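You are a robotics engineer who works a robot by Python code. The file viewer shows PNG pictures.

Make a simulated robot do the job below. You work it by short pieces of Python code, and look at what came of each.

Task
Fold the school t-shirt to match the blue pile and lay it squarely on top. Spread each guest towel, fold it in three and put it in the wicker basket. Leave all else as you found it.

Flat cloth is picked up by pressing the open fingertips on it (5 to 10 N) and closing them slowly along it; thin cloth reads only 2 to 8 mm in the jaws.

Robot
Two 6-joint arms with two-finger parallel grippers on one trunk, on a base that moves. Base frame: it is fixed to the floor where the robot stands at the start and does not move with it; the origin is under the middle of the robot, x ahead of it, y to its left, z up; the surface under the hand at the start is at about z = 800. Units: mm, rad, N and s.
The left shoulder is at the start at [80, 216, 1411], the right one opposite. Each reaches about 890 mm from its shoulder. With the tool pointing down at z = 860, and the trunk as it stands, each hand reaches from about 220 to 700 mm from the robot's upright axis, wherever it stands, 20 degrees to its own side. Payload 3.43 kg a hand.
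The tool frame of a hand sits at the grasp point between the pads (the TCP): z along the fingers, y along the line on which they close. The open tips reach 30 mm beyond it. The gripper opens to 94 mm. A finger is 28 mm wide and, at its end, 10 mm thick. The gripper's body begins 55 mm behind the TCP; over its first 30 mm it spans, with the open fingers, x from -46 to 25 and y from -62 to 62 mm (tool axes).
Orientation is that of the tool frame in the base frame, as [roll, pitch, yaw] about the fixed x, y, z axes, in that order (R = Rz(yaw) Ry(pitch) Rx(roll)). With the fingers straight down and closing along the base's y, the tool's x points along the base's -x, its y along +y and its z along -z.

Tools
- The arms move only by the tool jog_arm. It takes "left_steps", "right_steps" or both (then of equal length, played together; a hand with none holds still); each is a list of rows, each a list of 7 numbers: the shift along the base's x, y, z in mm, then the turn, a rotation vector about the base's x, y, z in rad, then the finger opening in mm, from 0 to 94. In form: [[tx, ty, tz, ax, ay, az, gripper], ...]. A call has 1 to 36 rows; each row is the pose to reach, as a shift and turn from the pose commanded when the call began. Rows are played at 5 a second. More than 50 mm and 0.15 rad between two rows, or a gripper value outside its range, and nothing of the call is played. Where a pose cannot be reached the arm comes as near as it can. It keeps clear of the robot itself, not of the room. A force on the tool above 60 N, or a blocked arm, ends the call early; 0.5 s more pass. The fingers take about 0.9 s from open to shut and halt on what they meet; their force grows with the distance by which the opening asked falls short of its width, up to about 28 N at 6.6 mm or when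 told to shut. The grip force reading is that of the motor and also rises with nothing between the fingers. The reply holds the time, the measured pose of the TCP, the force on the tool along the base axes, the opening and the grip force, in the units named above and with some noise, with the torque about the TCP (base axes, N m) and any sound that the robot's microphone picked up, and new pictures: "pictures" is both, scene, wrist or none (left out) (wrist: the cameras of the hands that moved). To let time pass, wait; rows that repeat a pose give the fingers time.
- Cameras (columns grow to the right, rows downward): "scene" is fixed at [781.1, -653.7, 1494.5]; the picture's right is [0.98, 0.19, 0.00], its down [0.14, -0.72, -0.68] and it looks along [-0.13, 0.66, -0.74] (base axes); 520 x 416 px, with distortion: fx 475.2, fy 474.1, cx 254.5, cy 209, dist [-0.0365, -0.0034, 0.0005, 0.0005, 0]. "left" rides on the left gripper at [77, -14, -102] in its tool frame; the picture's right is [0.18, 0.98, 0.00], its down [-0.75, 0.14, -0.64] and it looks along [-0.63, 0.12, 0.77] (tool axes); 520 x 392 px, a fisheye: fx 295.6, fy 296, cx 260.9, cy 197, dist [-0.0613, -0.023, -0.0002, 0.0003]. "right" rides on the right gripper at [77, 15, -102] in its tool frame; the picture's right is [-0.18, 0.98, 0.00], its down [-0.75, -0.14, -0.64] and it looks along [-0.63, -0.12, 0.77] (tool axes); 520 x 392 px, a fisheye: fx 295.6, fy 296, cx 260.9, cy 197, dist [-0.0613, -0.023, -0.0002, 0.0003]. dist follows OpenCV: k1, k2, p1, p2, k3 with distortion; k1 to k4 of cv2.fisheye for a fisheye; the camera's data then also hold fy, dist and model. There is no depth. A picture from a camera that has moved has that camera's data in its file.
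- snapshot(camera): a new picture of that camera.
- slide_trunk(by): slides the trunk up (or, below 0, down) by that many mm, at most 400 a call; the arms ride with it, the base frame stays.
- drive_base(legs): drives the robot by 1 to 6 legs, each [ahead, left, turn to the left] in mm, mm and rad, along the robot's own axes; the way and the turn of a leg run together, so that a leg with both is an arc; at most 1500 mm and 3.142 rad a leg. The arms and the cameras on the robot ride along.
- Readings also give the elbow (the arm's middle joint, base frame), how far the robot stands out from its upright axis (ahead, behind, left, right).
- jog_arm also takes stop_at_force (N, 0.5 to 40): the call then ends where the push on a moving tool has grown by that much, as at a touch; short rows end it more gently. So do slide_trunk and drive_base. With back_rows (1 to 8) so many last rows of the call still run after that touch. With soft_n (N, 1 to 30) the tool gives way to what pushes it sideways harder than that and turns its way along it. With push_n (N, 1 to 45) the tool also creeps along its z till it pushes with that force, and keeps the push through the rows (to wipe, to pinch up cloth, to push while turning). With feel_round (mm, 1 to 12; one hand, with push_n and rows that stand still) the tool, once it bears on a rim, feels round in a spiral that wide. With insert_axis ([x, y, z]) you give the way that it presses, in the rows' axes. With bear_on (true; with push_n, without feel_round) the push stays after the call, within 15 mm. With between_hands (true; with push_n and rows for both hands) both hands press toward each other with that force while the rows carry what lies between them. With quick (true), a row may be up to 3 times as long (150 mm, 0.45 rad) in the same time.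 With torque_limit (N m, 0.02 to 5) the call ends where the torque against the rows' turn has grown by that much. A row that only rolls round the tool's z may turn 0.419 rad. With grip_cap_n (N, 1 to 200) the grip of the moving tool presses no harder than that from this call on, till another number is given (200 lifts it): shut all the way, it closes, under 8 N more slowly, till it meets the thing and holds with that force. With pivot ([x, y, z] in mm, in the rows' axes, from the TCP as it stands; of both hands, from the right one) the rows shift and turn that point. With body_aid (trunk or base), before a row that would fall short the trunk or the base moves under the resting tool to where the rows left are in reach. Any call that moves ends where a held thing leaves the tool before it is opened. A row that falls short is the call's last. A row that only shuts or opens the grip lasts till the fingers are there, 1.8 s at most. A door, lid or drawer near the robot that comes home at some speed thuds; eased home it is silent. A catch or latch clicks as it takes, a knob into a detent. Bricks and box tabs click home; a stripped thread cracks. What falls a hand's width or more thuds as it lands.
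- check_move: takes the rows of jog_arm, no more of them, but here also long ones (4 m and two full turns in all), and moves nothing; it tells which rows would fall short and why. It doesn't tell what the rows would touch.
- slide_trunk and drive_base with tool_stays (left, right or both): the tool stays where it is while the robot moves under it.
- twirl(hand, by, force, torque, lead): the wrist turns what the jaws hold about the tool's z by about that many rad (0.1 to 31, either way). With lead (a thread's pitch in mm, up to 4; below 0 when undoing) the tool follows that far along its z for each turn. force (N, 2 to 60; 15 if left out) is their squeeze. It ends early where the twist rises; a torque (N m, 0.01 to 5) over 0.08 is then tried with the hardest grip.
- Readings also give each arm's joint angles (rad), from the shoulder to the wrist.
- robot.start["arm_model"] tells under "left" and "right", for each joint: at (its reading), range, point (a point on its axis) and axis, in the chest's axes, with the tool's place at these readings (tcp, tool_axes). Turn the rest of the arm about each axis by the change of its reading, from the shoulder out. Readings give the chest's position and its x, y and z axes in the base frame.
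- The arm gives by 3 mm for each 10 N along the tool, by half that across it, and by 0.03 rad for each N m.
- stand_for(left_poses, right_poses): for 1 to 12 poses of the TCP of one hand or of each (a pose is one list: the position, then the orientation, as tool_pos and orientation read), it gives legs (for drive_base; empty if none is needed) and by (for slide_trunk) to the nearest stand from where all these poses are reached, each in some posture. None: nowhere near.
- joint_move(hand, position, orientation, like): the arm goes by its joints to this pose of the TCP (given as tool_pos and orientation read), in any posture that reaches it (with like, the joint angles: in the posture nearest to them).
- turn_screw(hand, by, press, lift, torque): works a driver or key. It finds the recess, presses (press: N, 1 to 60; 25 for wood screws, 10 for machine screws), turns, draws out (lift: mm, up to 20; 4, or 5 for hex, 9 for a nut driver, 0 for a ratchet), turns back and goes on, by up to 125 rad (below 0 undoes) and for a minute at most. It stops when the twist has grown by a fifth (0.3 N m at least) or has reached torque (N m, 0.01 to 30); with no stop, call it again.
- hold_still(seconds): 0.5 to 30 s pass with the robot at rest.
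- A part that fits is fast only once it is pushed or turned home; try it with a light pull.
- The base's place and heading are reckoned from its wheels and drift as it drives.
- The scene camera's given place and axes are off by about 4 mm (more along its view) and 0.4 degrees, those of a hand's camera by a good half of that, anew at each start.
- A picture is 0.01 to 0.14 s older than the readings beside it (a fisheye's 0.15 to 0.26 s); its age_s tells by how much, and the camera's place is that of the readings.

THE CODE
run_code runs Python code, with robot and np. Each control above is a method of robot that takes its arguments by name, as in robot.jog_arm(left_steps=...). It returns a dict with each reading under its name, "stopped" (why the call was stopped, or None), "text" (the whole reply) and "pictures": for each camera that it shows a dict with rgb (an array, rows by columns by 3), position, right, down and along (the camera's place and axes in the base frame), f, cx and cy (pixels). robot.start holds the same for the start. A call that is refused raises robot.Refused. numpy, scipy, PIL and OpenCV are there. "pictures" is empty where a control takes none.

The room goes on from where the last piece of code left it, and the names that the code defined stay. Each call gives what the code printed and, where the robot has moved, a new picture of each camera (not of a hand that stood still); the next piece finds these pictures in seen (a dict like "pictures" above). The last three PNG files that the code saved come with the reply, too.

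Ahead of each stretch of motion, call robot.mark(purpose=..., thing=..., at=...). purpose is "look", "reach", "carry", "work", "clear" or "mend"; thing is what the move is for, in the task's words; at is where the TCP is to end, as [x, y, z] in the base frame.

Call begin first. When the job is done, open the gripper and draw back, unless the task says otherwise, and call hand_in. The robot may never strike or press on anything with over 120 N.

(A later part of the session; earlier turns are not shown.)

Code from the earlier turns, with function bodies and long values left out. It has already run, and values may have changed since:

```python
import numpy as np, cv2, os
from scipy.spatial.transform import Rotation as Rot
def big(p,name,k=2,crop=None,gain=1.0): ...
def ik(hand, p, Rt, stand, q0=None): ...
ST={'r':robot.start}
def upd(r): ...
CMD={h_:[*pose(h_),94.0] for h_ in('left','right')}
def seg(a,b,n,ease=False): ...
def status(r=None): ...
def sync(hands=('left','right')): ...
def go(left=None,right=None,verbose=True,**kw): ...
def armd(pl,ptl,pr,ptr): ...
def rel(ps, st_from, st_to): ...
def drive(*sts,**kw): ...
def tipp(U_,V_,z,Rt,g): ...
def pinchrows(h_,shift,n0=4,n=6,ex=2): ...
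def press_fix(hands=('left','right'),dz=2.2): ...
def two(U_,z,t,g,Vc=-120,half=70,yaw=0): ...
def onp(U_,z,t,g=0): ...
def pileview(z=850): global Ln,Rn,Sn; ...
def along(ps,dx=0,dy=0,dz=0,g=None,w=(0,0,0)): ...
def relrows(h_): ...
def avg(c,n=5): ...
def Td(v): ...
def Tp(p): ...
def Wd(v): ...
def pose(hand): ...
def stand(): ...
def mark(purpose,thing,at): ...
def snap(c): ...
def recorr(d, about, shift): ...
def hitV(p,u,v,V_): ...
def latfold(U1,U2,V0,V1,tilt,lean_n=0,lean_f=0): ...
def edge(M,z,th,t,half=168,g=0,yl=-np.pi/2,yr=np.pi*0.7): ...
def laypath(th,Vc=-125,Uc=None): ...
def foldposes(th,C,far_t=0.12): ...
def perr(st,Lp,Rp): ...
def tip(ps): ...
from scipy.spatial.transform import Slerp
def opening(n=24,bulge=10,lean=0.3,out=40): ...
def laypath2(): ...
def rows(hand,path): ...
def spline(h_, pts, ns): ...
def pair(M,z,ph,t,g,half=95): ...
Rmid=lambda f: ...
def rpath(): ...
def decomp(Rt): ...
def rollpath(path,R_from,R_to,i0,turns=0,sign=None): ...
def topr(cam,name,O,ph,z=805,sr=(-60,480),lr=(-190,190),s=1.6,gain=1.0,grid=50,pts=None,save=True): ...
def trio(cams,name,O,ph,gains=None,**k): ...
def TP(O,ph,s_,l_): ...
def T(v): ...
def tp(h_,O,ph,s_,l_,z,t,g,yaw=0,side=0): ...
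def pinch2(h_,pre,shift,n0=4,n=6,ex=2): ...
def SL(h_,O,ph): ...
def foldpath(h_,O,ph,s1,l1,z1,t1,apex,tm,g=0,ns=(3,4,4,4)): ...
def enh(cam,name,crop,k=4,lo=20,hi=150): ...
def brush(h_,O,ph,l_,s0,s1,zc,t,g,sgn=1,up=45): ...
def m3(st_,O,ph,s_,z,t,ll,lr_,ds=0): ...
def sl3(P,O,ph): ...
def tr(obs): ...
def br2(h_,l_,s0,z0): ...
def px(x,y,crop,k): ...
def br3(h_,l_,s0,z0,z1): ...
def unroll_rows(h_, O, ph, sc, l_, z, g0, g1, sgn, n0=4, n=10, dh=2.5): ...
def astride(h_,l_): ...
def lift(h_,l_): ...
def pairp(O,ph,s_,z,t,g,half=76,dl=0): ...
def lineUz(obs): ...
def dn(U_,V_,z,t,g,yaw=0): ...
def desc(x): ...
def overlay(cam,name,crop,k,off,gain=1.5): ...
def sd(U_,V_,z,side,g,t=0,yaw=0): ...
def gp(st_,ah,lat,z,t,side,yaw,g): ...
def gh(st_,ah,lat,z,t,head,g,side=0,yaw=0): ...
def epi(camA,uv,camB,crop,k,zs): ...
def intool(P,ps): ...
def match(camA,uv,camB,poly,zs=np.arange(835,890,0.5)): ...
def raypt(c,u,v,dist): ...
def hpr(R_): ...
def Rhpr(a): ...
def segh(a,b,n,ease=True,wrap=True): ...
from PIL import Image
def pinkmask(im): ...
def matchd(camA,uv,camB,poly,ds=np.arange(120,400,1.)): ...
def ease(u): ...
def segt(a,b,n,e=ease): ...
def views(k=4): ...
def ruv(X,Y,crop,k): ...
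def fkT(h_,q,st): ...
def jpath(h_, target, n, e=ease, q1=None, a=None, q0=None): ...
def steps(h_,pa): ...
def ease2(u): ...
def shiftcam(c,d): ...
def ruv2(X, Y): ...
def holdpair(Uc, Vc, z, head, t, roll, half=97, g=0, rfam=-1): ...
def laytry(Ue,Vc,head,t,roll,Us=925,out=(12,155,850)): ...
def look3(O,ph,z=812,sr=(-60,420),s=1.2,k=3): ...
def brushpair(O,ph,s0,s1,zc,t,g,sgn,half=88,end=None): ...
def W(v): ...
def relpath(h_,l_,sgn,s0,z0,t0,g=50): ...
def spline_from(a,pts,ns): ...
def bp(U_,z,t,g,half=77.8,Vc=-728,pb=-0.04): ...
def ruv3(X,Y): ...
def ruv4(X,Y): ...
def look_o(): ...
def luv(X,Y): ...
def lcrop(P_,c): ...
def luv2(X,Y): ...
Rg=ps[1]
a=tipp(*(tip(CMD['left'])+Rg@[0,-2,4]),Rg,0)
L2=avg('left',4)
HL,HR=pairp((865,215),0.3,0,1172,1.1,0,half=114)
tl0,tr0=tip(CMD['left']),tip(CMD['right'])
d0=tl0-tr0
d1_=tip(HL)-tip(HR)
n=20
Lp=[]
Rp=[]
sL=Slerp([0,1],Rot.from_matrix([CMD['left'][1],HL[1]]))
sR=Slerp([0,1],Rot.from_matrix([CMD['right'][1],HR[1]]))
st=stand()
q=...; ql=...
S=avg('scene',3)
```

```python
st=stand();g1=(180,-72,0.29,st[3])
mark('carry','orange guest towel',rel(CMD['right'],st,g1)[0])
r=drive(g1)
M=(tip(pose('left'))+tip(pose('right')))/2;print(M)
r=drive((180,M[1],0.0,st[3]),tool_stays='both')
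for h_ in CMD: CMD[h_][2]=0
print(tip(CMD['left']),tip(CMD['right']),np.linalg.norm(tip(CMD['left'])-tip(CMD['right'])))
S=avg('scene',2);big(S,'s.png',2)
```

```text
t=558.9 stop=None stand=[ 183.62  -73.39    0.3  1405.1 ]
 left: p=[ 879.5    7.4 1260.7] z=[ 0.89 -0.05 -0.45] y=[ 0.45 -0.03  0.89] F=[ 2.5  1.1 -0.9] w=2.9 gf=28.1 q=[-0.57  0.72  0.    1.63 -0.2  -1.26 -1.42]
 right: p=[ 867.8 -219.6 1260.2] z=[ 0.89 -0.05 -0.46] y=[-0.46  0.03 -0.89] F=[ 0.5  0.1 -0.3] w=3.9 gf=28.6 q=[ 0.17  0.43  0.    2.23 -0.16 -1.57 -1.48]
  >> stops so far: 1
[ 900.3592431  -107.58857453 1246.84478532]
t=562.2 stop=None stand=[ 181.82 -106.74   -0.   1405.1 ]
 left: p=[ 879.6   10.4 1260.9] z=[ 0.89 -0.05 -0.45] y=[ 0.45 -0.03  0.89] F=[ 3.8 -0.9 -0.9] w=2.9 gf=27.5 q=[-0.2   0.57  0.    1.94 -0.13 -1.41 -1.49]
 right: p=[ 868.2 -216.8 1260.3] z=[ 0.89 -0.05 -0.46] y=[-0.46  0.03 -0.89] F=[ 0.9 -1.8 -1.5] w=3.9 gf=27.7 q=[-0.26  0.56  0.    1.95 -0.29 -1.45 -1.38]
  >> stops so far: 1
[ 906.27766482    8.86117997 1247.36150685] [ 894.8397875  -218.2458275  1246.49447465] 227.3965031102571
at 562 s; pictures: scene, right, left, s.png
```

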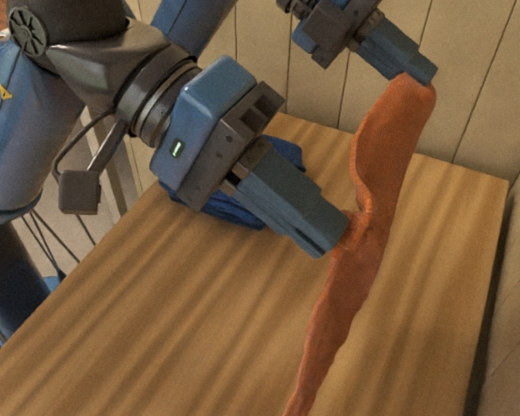

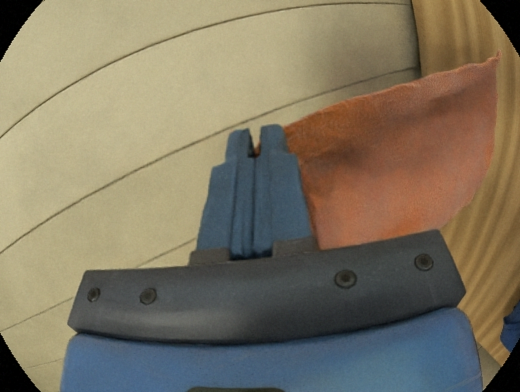

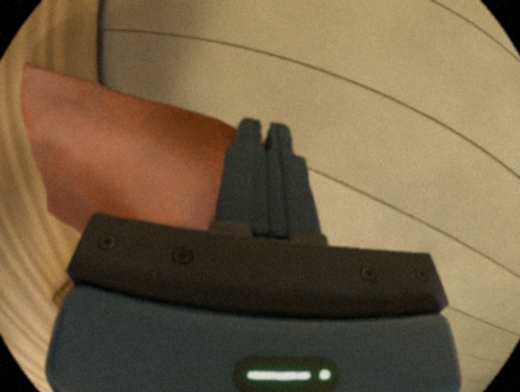

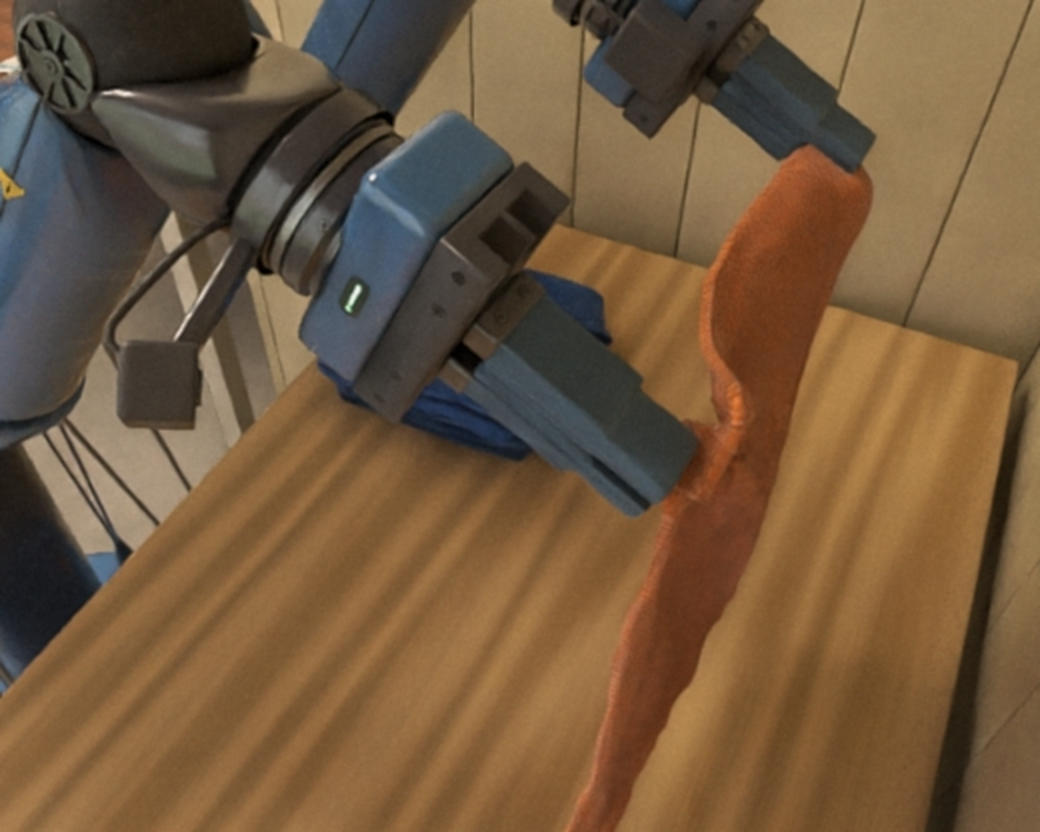

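```python
Vc=-107
def lp(U_,z,t,g=0,half=118): return pairp((U_,Vc),0,0,z,t,g,half=half)
for Ue,te in ((500,0.65),(500,0.5),(515,0.6)):
    k=(905-Ue)/405
    lay=[lp(905,1205,1.05,half=116),lp(Ue+355*k,1150,1.0),lp(Ue+255*k,1040,0.9),lp(Ue+135*k,920,0.75),lp(Ue+48*k,848,te+0.03,half=119),lp(Ue,824,te,half=119)]
    ns=[3,4,6,6,5,4]
    Lp=spline('left',[a for a,b in lay],ns);Rp=spline('right',[b for a,b in lay],ns)
    w=lp(Ue-8,840,te-0.15,40,half=160)
    tx=robot.check_move(left_steps=rows('left',Lp+seg(Lp[-1],w[0],3)),right_steps=rows('right',Rp+seg(Rp[-1],w[1],3)))['text'];print(Ue,te,tx[:200])
```

```text
500 0.65 every row is in reach
500 0.5 every row is in reach
515 0.6 every row is in reach
at 564 s; pictures: scene
```

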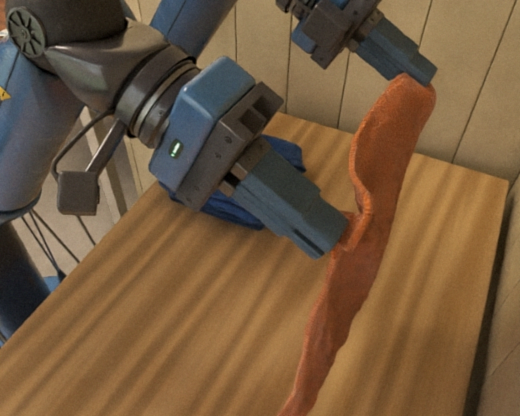

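```python
Ue,te=505,0.65;k=(905-Ue)/405
lay=[lp(905,1205,1.05,half=116),lp(Ue+355*k,1150,1.0),lp(Ue+255*k,1040,0.9),lp(Ue+135*k,920,0.75),lp(Ue+48*k,848,te+0.03,half=119),lp(Ue,824,te,half=119)]
Lp=spline('left',[a for a,b in lay],ns);Rp=spline('right',[b for a,b in lay],ns)
mark('work','orange guest towel',Rp[-1][0])
r=go(Lp,Rp)
O=(480,Vc);ph=0
S,Lc,Rc=look3(O,ph,z=806,sr=(-40,460),s=1.15)
big(S,'s.png',2)
```

```text
t=570.3 stop=None stand=[ 181.82 -106.74   -0.   1405.1 ]
 left: p=[486.1  10.6 848.2] z=[ 0.61  0.   -0.8 ] y=[ 0.8  -0.    0.61] F=[ 3.9 -0.2 -1.5] w=2.9 gf=27.6 q=[-0.77 -0.59  0.    2.05 -0.52 -1.03 -0.63]
 right: p=[ 486.8 -226.9  848.5] z=[ 0.6 -0.  -0.8] y=[-0.8 -0.  -0.6] F=[1.2 0.1 1.2] w=3.9 gf=28.0 q=[-0.76 -0.59  0.    2.05 -0.51 -1.02 -0.65]
  >> left joints allow a turn about the tool's z of: [2.269, -3.491]
  >> right joints allow a turn about the tool's z of: [3.665, -2.269]
  >> stops so far: 1
at 570 s; pictures: scene, right, left, t.png, s.png
```

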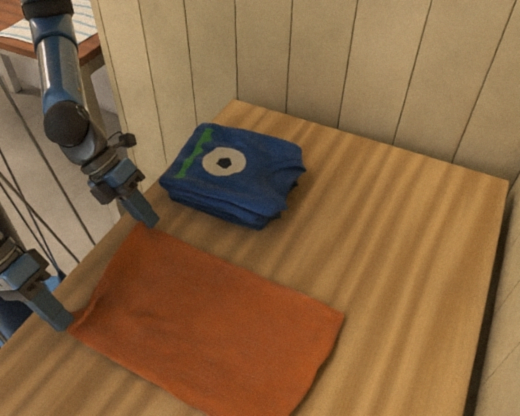

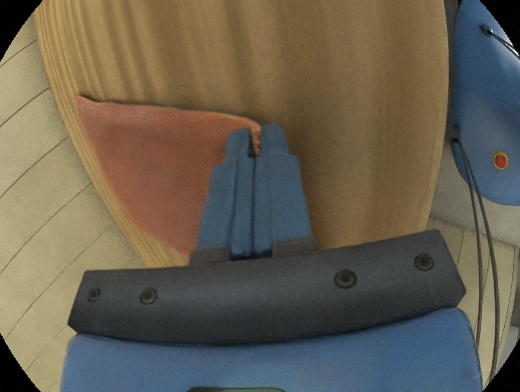

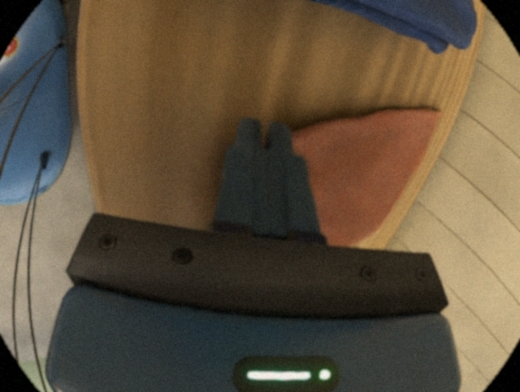

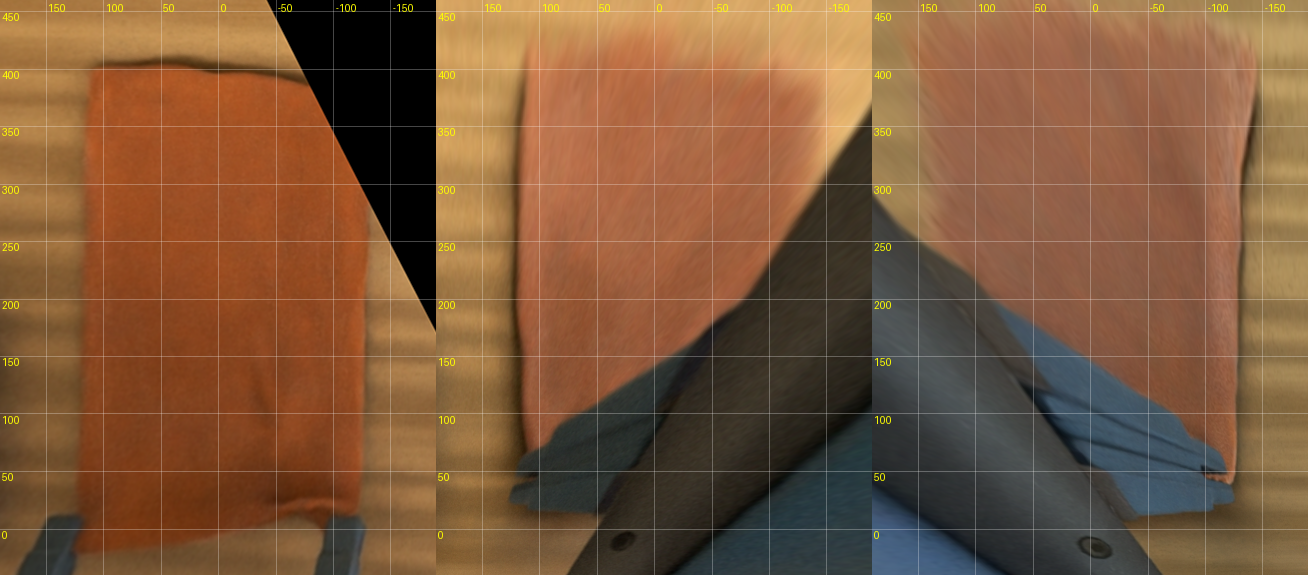

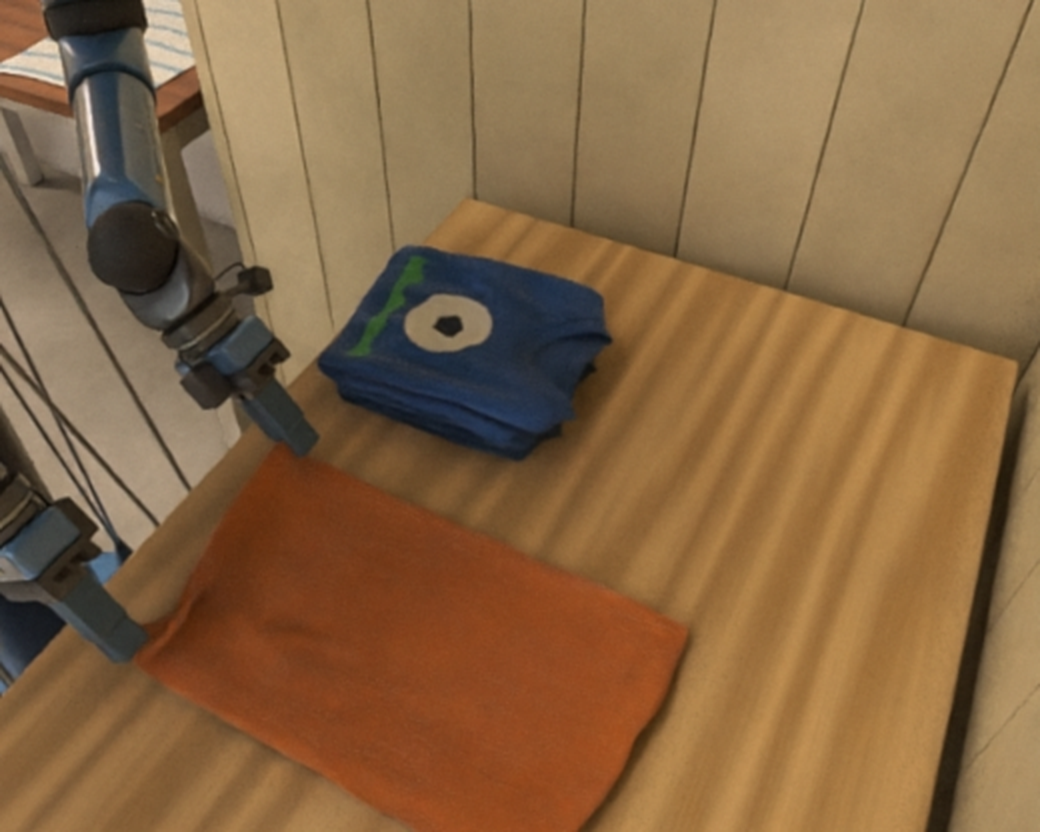

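```python
WP=[(504,825,0.62,20,119),(502,826,0.58,40,119),(500,826,0.55,42,120),(490,828,0.5,42,126),(480,836,0.45,42,138),(480,858,0.4,44,146)]
PP=[lp(U_,z,t,g,hf) for U_,z,t,g,hf in WP]
Lr=[PP[0][0]]+[p[0] for p in PP];Rr=[PP[0][1]]+[p[1] for p in PP]
WP=[(520,895,0.35,48,130),(585,890,0.18,50,98),(612,865,0.08,50,84)]
PP=[lp(U_,z,t,g,hf) for U_,z,t,g,hf in WP]
Lp=spline_from(Lr[-1],[p[0] for p in PP],[3,3,3]);Rp=spline_from(Rr[-1],[p[1] for p in PP],[3,3,3])
tx=robot.check_move(left_steps=rows('left',Lr+Lp),right_steps=rows('right',Rr+Rp))['text'];print(tx)
assert tx.startswith('every')
mark('clear','orange guest towel',Rr[-1][0])
r=go(Lr,Rr,verbose=False)
mark('reach','orange guest towel',Rp[-1][0])
r=go(Lp,Rp)
S,Lc,Rc=look3(O,ph,z=806,sr=(-40,460),s=1.15)
big(S,'s.png',2)
```

```text
every row is in reach
t=575.5 stop=None stand=[ 181.82 -106.74   -0.   1405.1 ]
 left: p=[608.7 -24.3 894.7] z=[ 0.08  0.   -1.  ] y=[ 1.   -0.    0.08] F=[ 1.2 -0.1  1.6] w=49.0 gf=0.1 q=[-0.38  0.02  0.    1.84 -0.03 -1.79 -1.2 ]
 right: p=[ 609.5 -192.3  895. ] z=[ 0.08 -0.   -1.  ] y=[-1.    0.   -0.08] F=[-0.3 -1.5  0.9] w=48.9 gf=0.0 q=[-0.38  0.02  0.    1.84 -0.03 -1.79 -1.2 ]
  >> left joints allow a turn about the tool's z of: [1.745, -4.189]
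  >> right joints allow a turn about the tool's z of: [4.189, -1.745]
  >> stops so far: 1
at 576 s; pictures: scene, right, left, t.png, s.png
```

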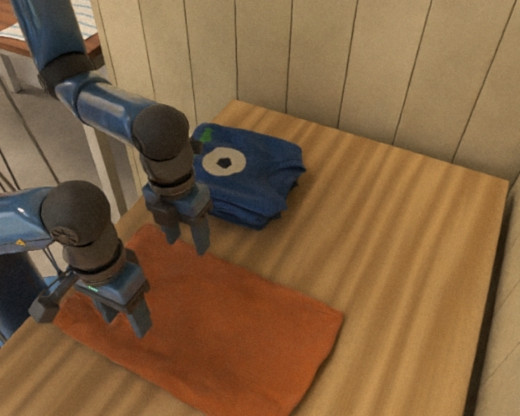

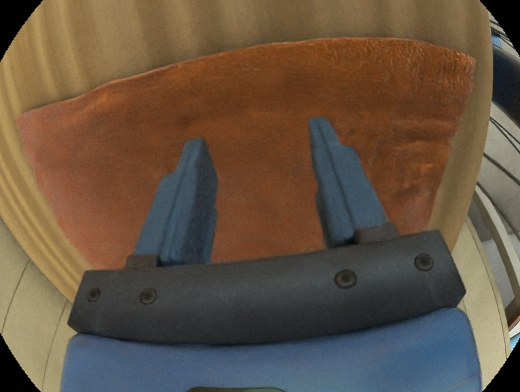

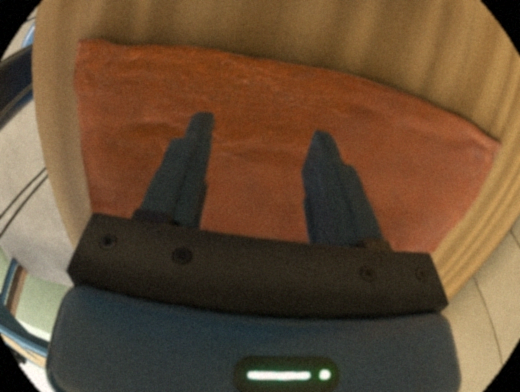

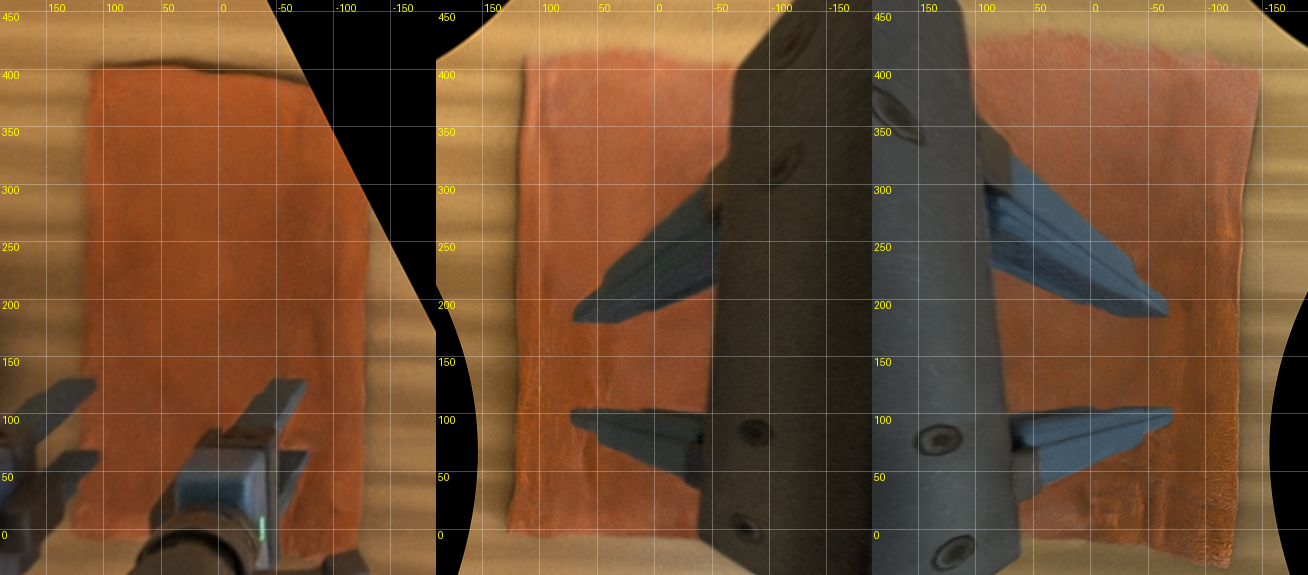

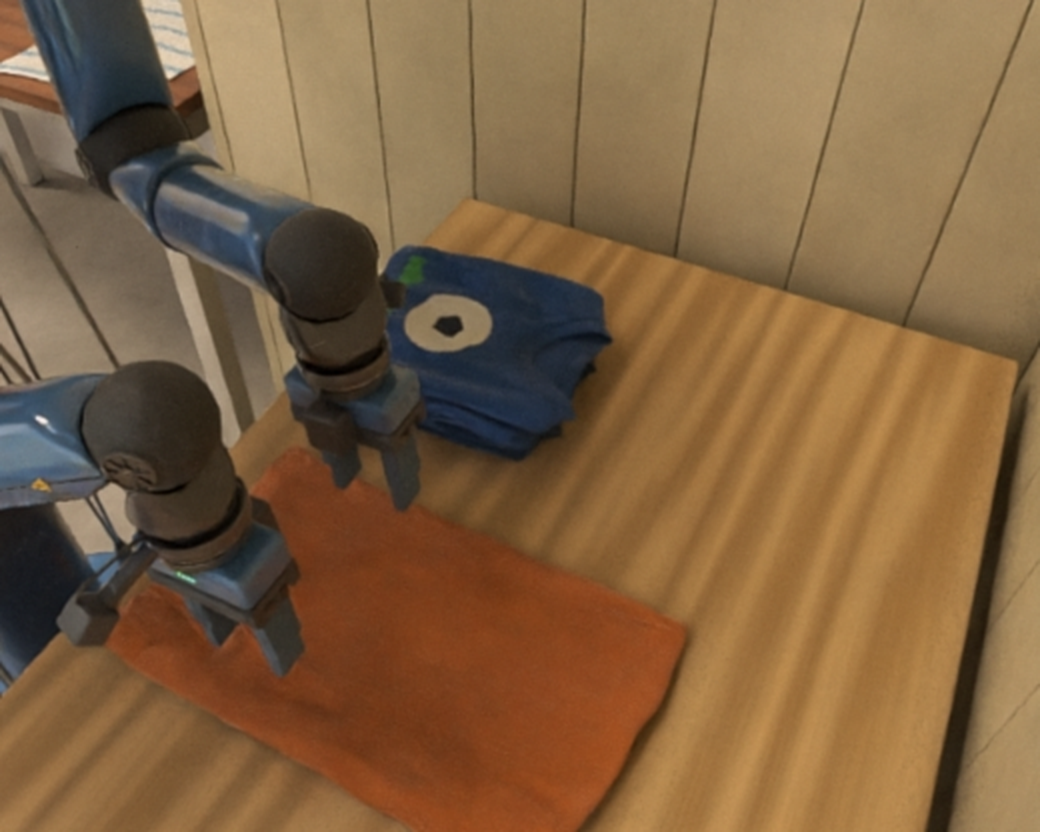

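```python
yw=-0.08;sdir=np.array([np.cos(yw),np.sin(yw),0])
a=tp('left',O,0,129,74,811,0,50,yaw=yw);b=tp('right',O,0,112,-80,811,0,50,yaw=yw)
mark('reach','orange guest towel',b[0])
r=go(seg(CMD['left'],a,4,True),seg(CMD['right'],b,4,True),verbose=False)
mark('work','orange guest towel',b[0]+22*sdir)
r=go(pinch2('left',[0,0,0],22*sdir,n0=6),pinch2('right',[0,0,0],22*sdir,n0=6),push_n=7)
press_fix()
print(SL('left',O,0),SL('right',O,0))
S,Lc,Rc=look3(O,0,z=806,sr=(-40,460),s=1.15)
```

```text
t=580.2 stop=None stand=[ 181.82 -106.74   -0.   1405.2 ]
 left: p=[629.7 -35.8 834.4] z=[ 0. -0. -1.] y=[ 1.   -0.08  0.  ] F=[-0.1 -2.1  6.5] w=5.0 gf=17.3 q=[-0.37  0.11  0.    1.54  0.   -1.65 -1.28]
 right: p=[ 613.9 -189.9  834. ] z=[ 0. -0. -1.] y=[-1.    0.08 -0.  ] F=[-0.6 -1.8  7.5] w=5.4 gf=13.8 q=[-0.36  0.06  0.    1.6  -0.   -1.66 -1.13]
  >> left joints allow a turn about the tool's z of: [1.571, -4.189]
  >> right joints allow a turn about the tool's z of: [4.014, -1.745]
  >> stops so far: 1
[149.77764281  71.1991675  802.20020781] [133.97957561 -83.00455576 801.8002722 ]
at 580 s; pictures: scene, right, left, t.png
```

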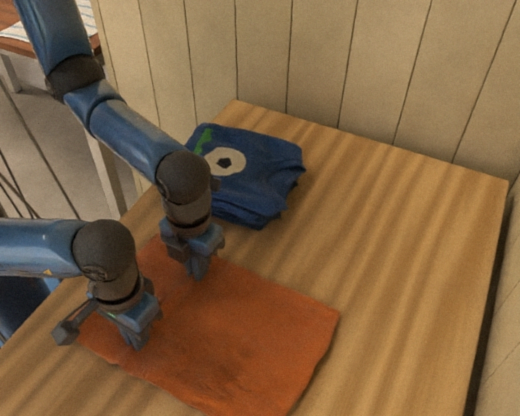

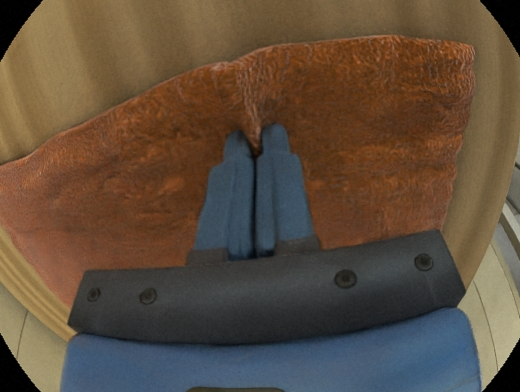

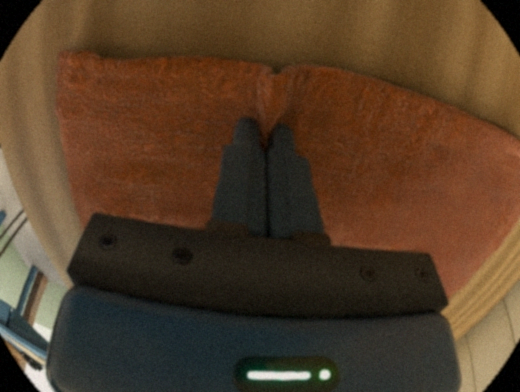

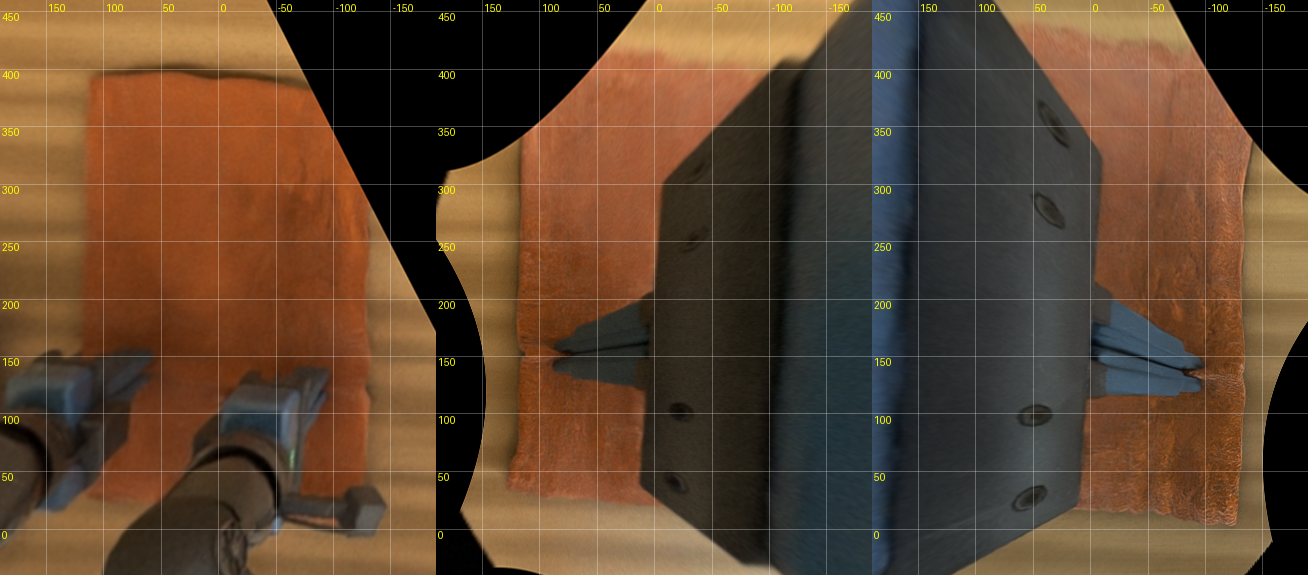

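```python
Vc=-112;hf=77.6
c1=(tp('left',O,0,148,71.3,845,0.05,0,yaw=yw),tp('right',O,0,134,-83,845,0.05,0,yaw=yw))
c2=pairp((603,Vc),-0.04,0,925,0.28,0,half=hf);c3=pairp((566,Vc),0,0,988,0.5,0,half=hf)
Lp=spline('left',[c1[0],c2[0],c3[0]],[3,4,4]);Rp=spline('right',[c1[1],c2[1],c3[1]],[3,4,4])
tx=robot.check_move(left_steps=rows('left',Lp),right_steps=rows('right',Rp))['text'];print(tx)
assert tx.startswith('every')
mark('work','orange guest towel',Rp[-1][0]+[0,0,98])
r=go(Lp,Rp,verbose=False)
r=upd(robot.slide_trunk(by=98));sync();status()
for h_ in CMD: CMD[h_][2]=0
S=avg('scene',3);Lc=avg('left',3);Rc=avg('right',3)
big(S,'s.png',2);big(Lc,'l.png',2,gain=1.5);big(Rc,'r.png',2,gain=1.2)
```

```text
every row is in reach
t=584.8 stop=None stand=[ 181.82 -106.74   -0.   1502.7 ]
 left: p=[ 552.6  -34.5 1111. ] z=[ 0.48  0.   -0.88] y=[ 0.88 -0.    0.48] F=[ 2.2 -1.1  0. ] w=4.3 gf=28.0 q=[-0.63 -0.22  0.    2.39 -0.29 -1.76 -1.06]
 right: p=[ 551.4 -190.4 1111.1] z=[ 0.48  0.   -0.88] y=[-0.88 -0.   -0.48] F=[ 0.8  0.5 -1. ] w=4.5 gf=28.4 q=[-0.6  -0.23  0.    2.41 -0.27 -1.74 -1.08]
at 585 s; pictures: scene, right, left, s.png, l.png, r.png
```

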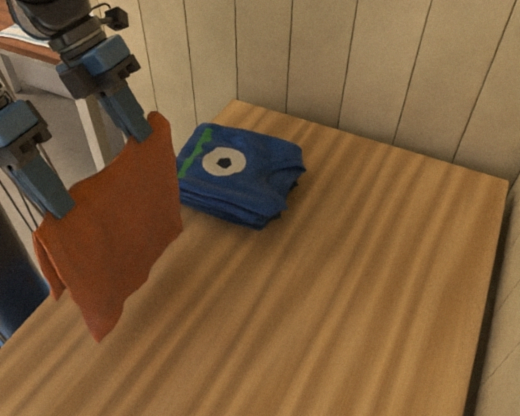

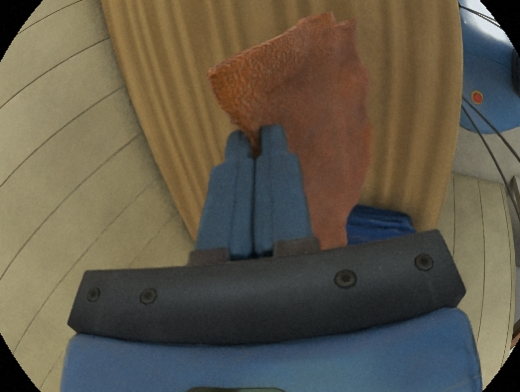

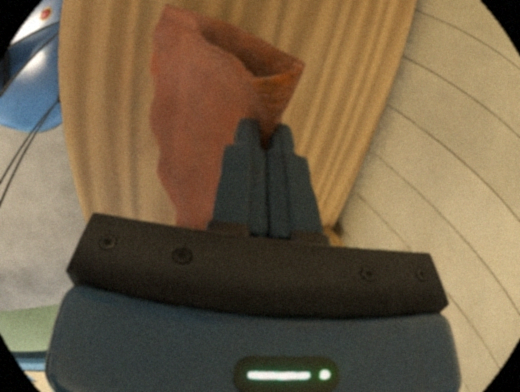

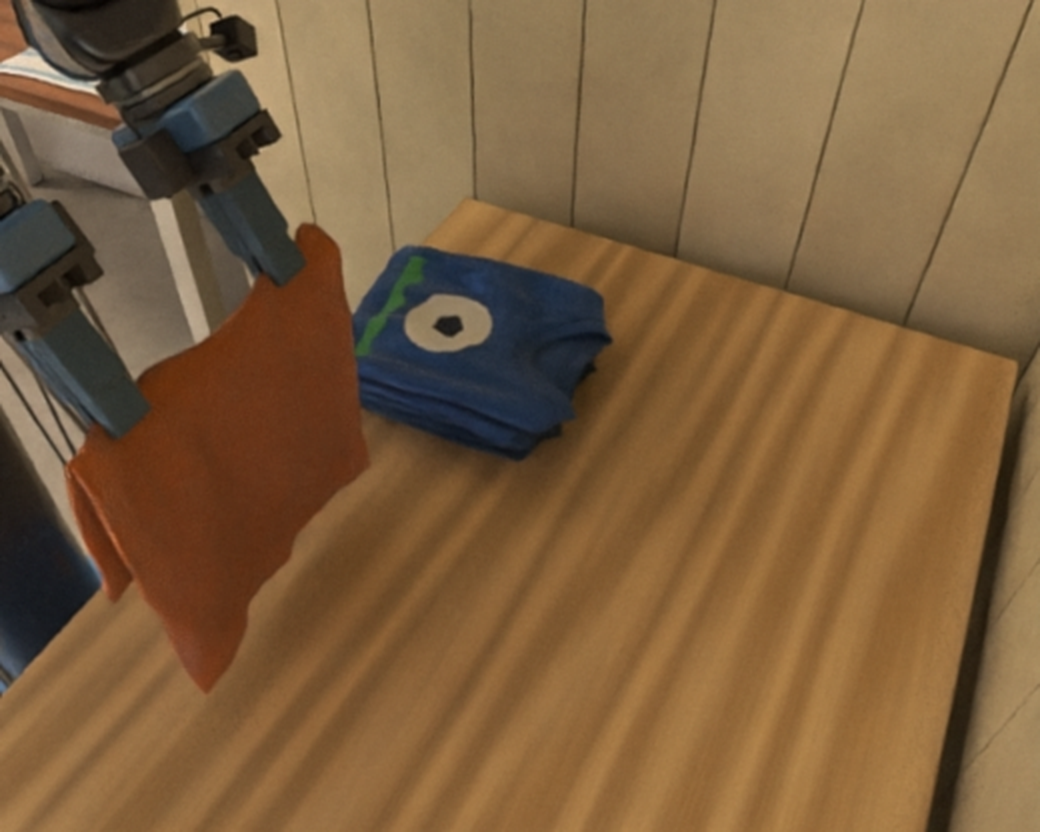

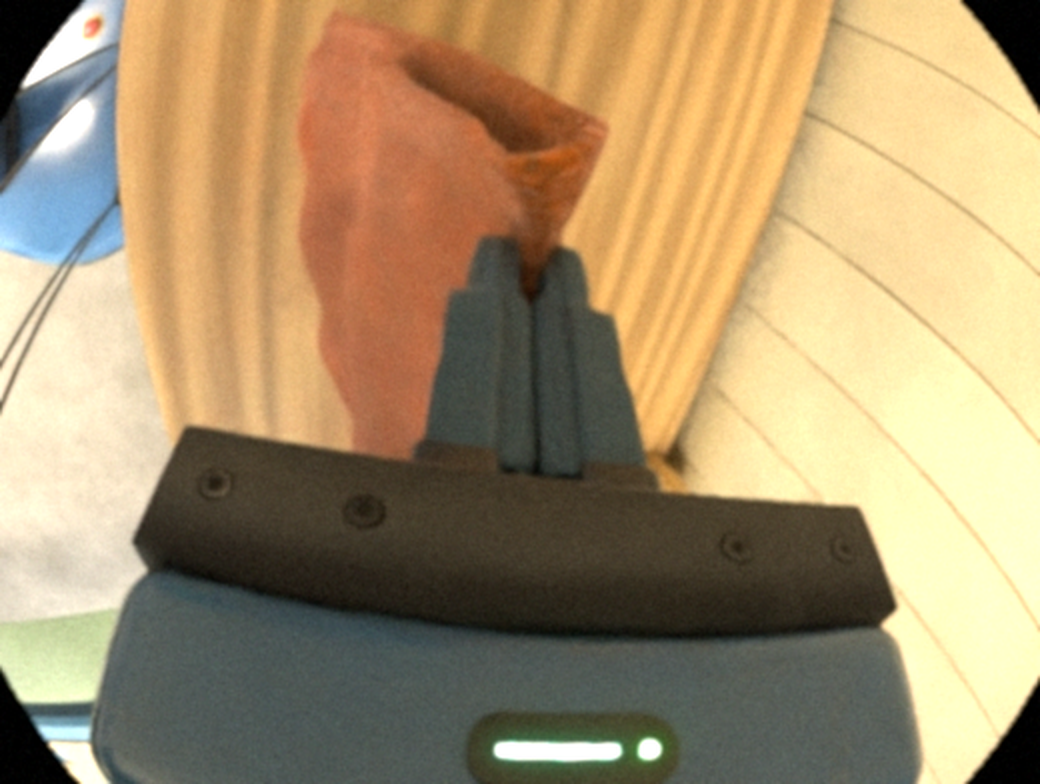

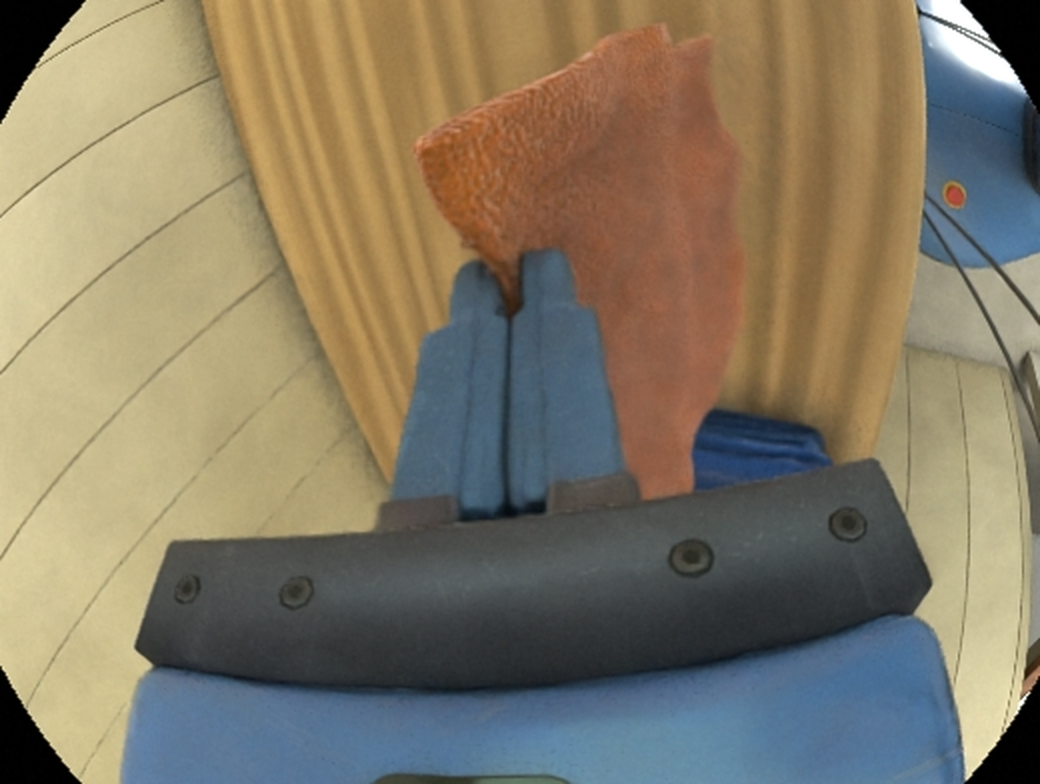

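```python
def pp(U_,z,t,g=0): return pairp((U_,Vc),0,0,z,t,g,half=hf)
WP=[pp(578,1064,0.48),pp(628,1035,0.42),pp(705,950,0.27)];ns=[3,4,6]
Lp=spline('left',[p[0] for p in WP],ns);Rp=spline('right',[p[1] for p in WP],ns)
tx=robot.check_move(left_steps=rows('left',Lp),right_steps=rows('right',Rp))['text'];print(tx)
assert tx.startswith('every')
mark('work','orange guest towel',pp(822,822,0)[1][0])
r=go(Lp,Rp,verbose=False)
r=upd(robot.slide_trunk(by=-118,tool_stays='both'));sync();status()
for h_ in CMD: CMD[h_][2]=0
S=avg('scene',2);big(S,'s1.png',1.5)
WP=[pp(770,874,0.12),pp(803,840,0.02),pp(823,820,-0.02)];ns=[5,3,3]
Lp=spline('left',[p[0] for p in WP],ns);Rp=spline('right',[p[1] for p in WP],ns)
tx=robot.check_move(left_steps=rows('left',Lp),right_steps=rows('right',Rp))['text'];print(tx)
assert tx.startswith('every')
r=go(Lp,Rp)
O=(480,Vc)
S,Lc,Rc=look3(O,0,z=807,sr=(20,420),s=1.2)
```

```text
every row is in reach
t=592.0 stop=None stand=[ 181.82 -106.74   -0.   1385.2 ]
 left: p=[697.3 -34.4 980.7] z=[ 0.27 -0.   -0.96] y=[0.96 0.   0.27] F=[1.8 0.4 0.1] w=4.3 gf=28.5 q=[-0.36  0.23  0.    1.9  -0.1  -1.87 -1.25]
 right: p=[ 698.1 -189.2  979.7] z=[ 0.27 -0.   -0.96] y=[-0.96  0.   -0.27] F=[-0.1 -1.5  0.7] w=4.5 gf=27.9 q=[-0.34  0.22  0.    1.91 -0.09 -1.87 -1.27]
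every row is in reach
t=595.1 stop=None stand=[ 181.82 -106.74   -0.   1385.7 ]
 left: p=[823.1 -34.3 849.5] z=[-0.02  0.   -1.  ] y=[ 1.    0.   -0.02] F=[0.6 0.1 2.4] w=4.3 gf=27.5 q=[-0.25  0.78  0.    0.59  0.   -1.39 -1.32]
 right: p=[ 823.4 -189.6  850.3] z=[-0.02  0.   -1.  ] y=[-1.    0.    0.02] F=[0.4 0.2 0.2] w=4.5 gf=28.4 q=[-0.23  0.77  0.    0.62  0.   -1.4  -1.34]
  >> left joints allow a turn about the tool's z of: [1.571, -4.189]
  >> right joints allow a turn about the tool's z of: [4.363, -1.571]
  >> stops so far: 1
at 595 s; pictures: scene, right, left, s1.png, t.png
```

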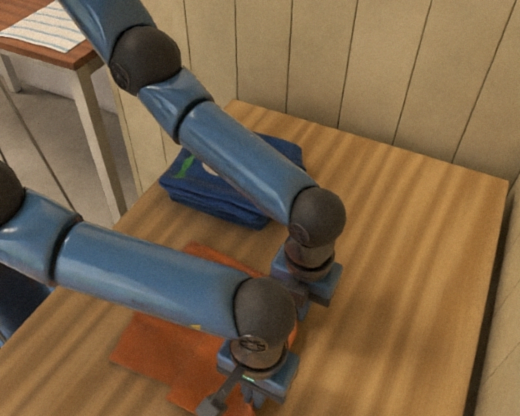

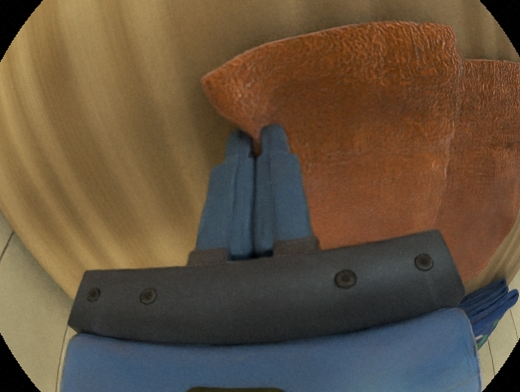

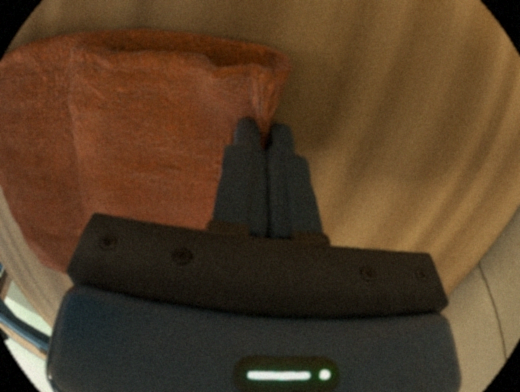

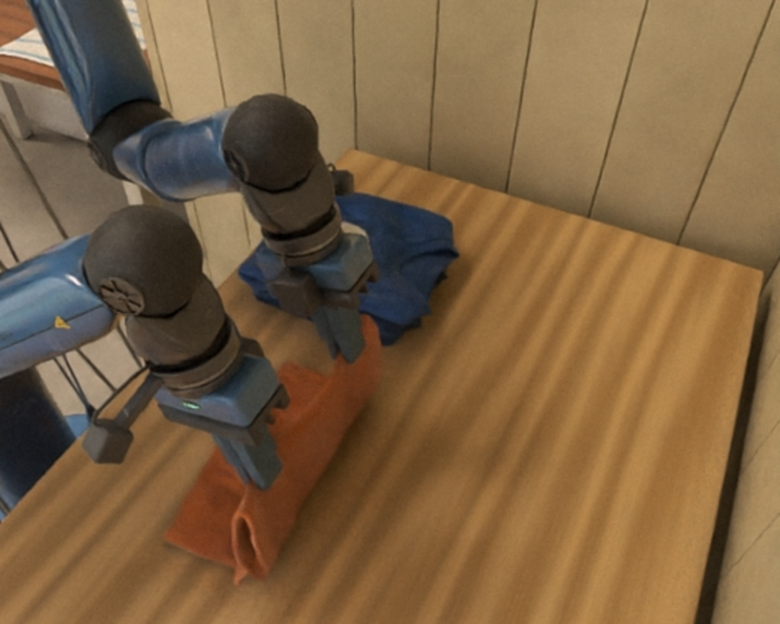

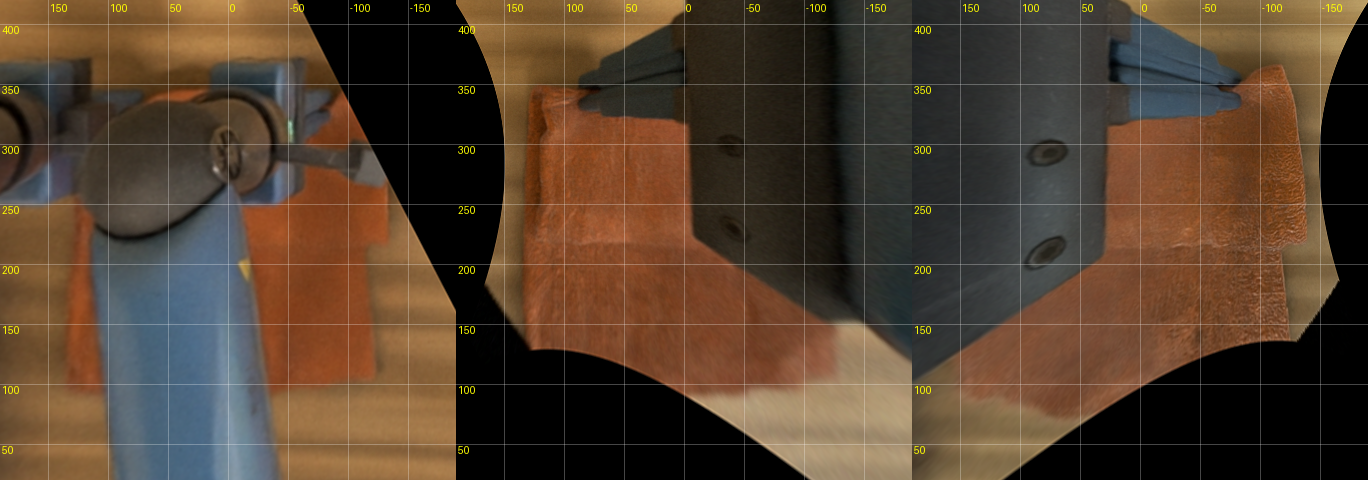

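```python
WP=[(830,820,0.02,13),(838,820,0.06,26),(845,821,0.1,38),(852,822,0.14,48),(858,826,0.17,50),(862,842,0.2,50),(855,868,0.22,50)]
PP=[pp(*w) for w in WP];Lr=[p[0] for p in PP];Rr=[p[1] for p in PP]
WP=[(800,895,0.24,48),(670,882,0.12,44),(612,845,0.02,44)]
PP=[pairp((U_,Vc+6),0,0,z,t,g,half=83) for U_,z,t,g in WP]
Lp=spline_from(Lr[-1],[p[0] for p in PP],[3,5,4]);Rp=spline_from(Rr[-1],[p[1] for p in PP],[3,5,4])
tx=robot.check_move(left_steps=rows('left',Lr+Lp),right_steps=rows('right',Rr+Rp))['text'];print(tx)
assert tx.startswith('every')
mark('clear','orange guest towel',Rr[-1][0])
r=go(Lr,Rr,verbose=False)
mark('reach','orange guest towel',Rp[-1][0])
r=go(Lp,Rp)
S,Lc,Rc=look3(O,0,z=805,sr=(20,420),s=1.2)
big(S,'s.png',3,(60,200,380,416))
```

```text
every row is in reach
t=600.4 stop=None stand=[ 181.82 -106.74   -0.   1385.7 ]
 left: p=[611.  -23.4 874. ] z=[ 0.02  0.   -1.  ] y=[1.   0.   0.02] F=[ 0.8 -1.3 -0.5] w=43.5 gf=0.0 q=[-0.36  0.05  0.    1.8  -0.01 -1.84 -1.21]
 right: p=[ 610.5 -188.8  874.8] z=[ 0.02  0.   -1.  ] y=[-1.   -0.   -0.02] F=[ 0.9 -0.3  0.3] w=45.1 gf=0.1 q=[-0.37  0.05  0.    1.8  -0.01 -1.84 -1.2 ]
  >> left joints allow a turn about the tool's z of: [1.745, -4.189]
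  >> right joints allow a turn about the tool's z of: [4.189, -1.745]
  >> stops so far: 1
at 600 s; pictures: scene, right, left, t.png, s.png
```

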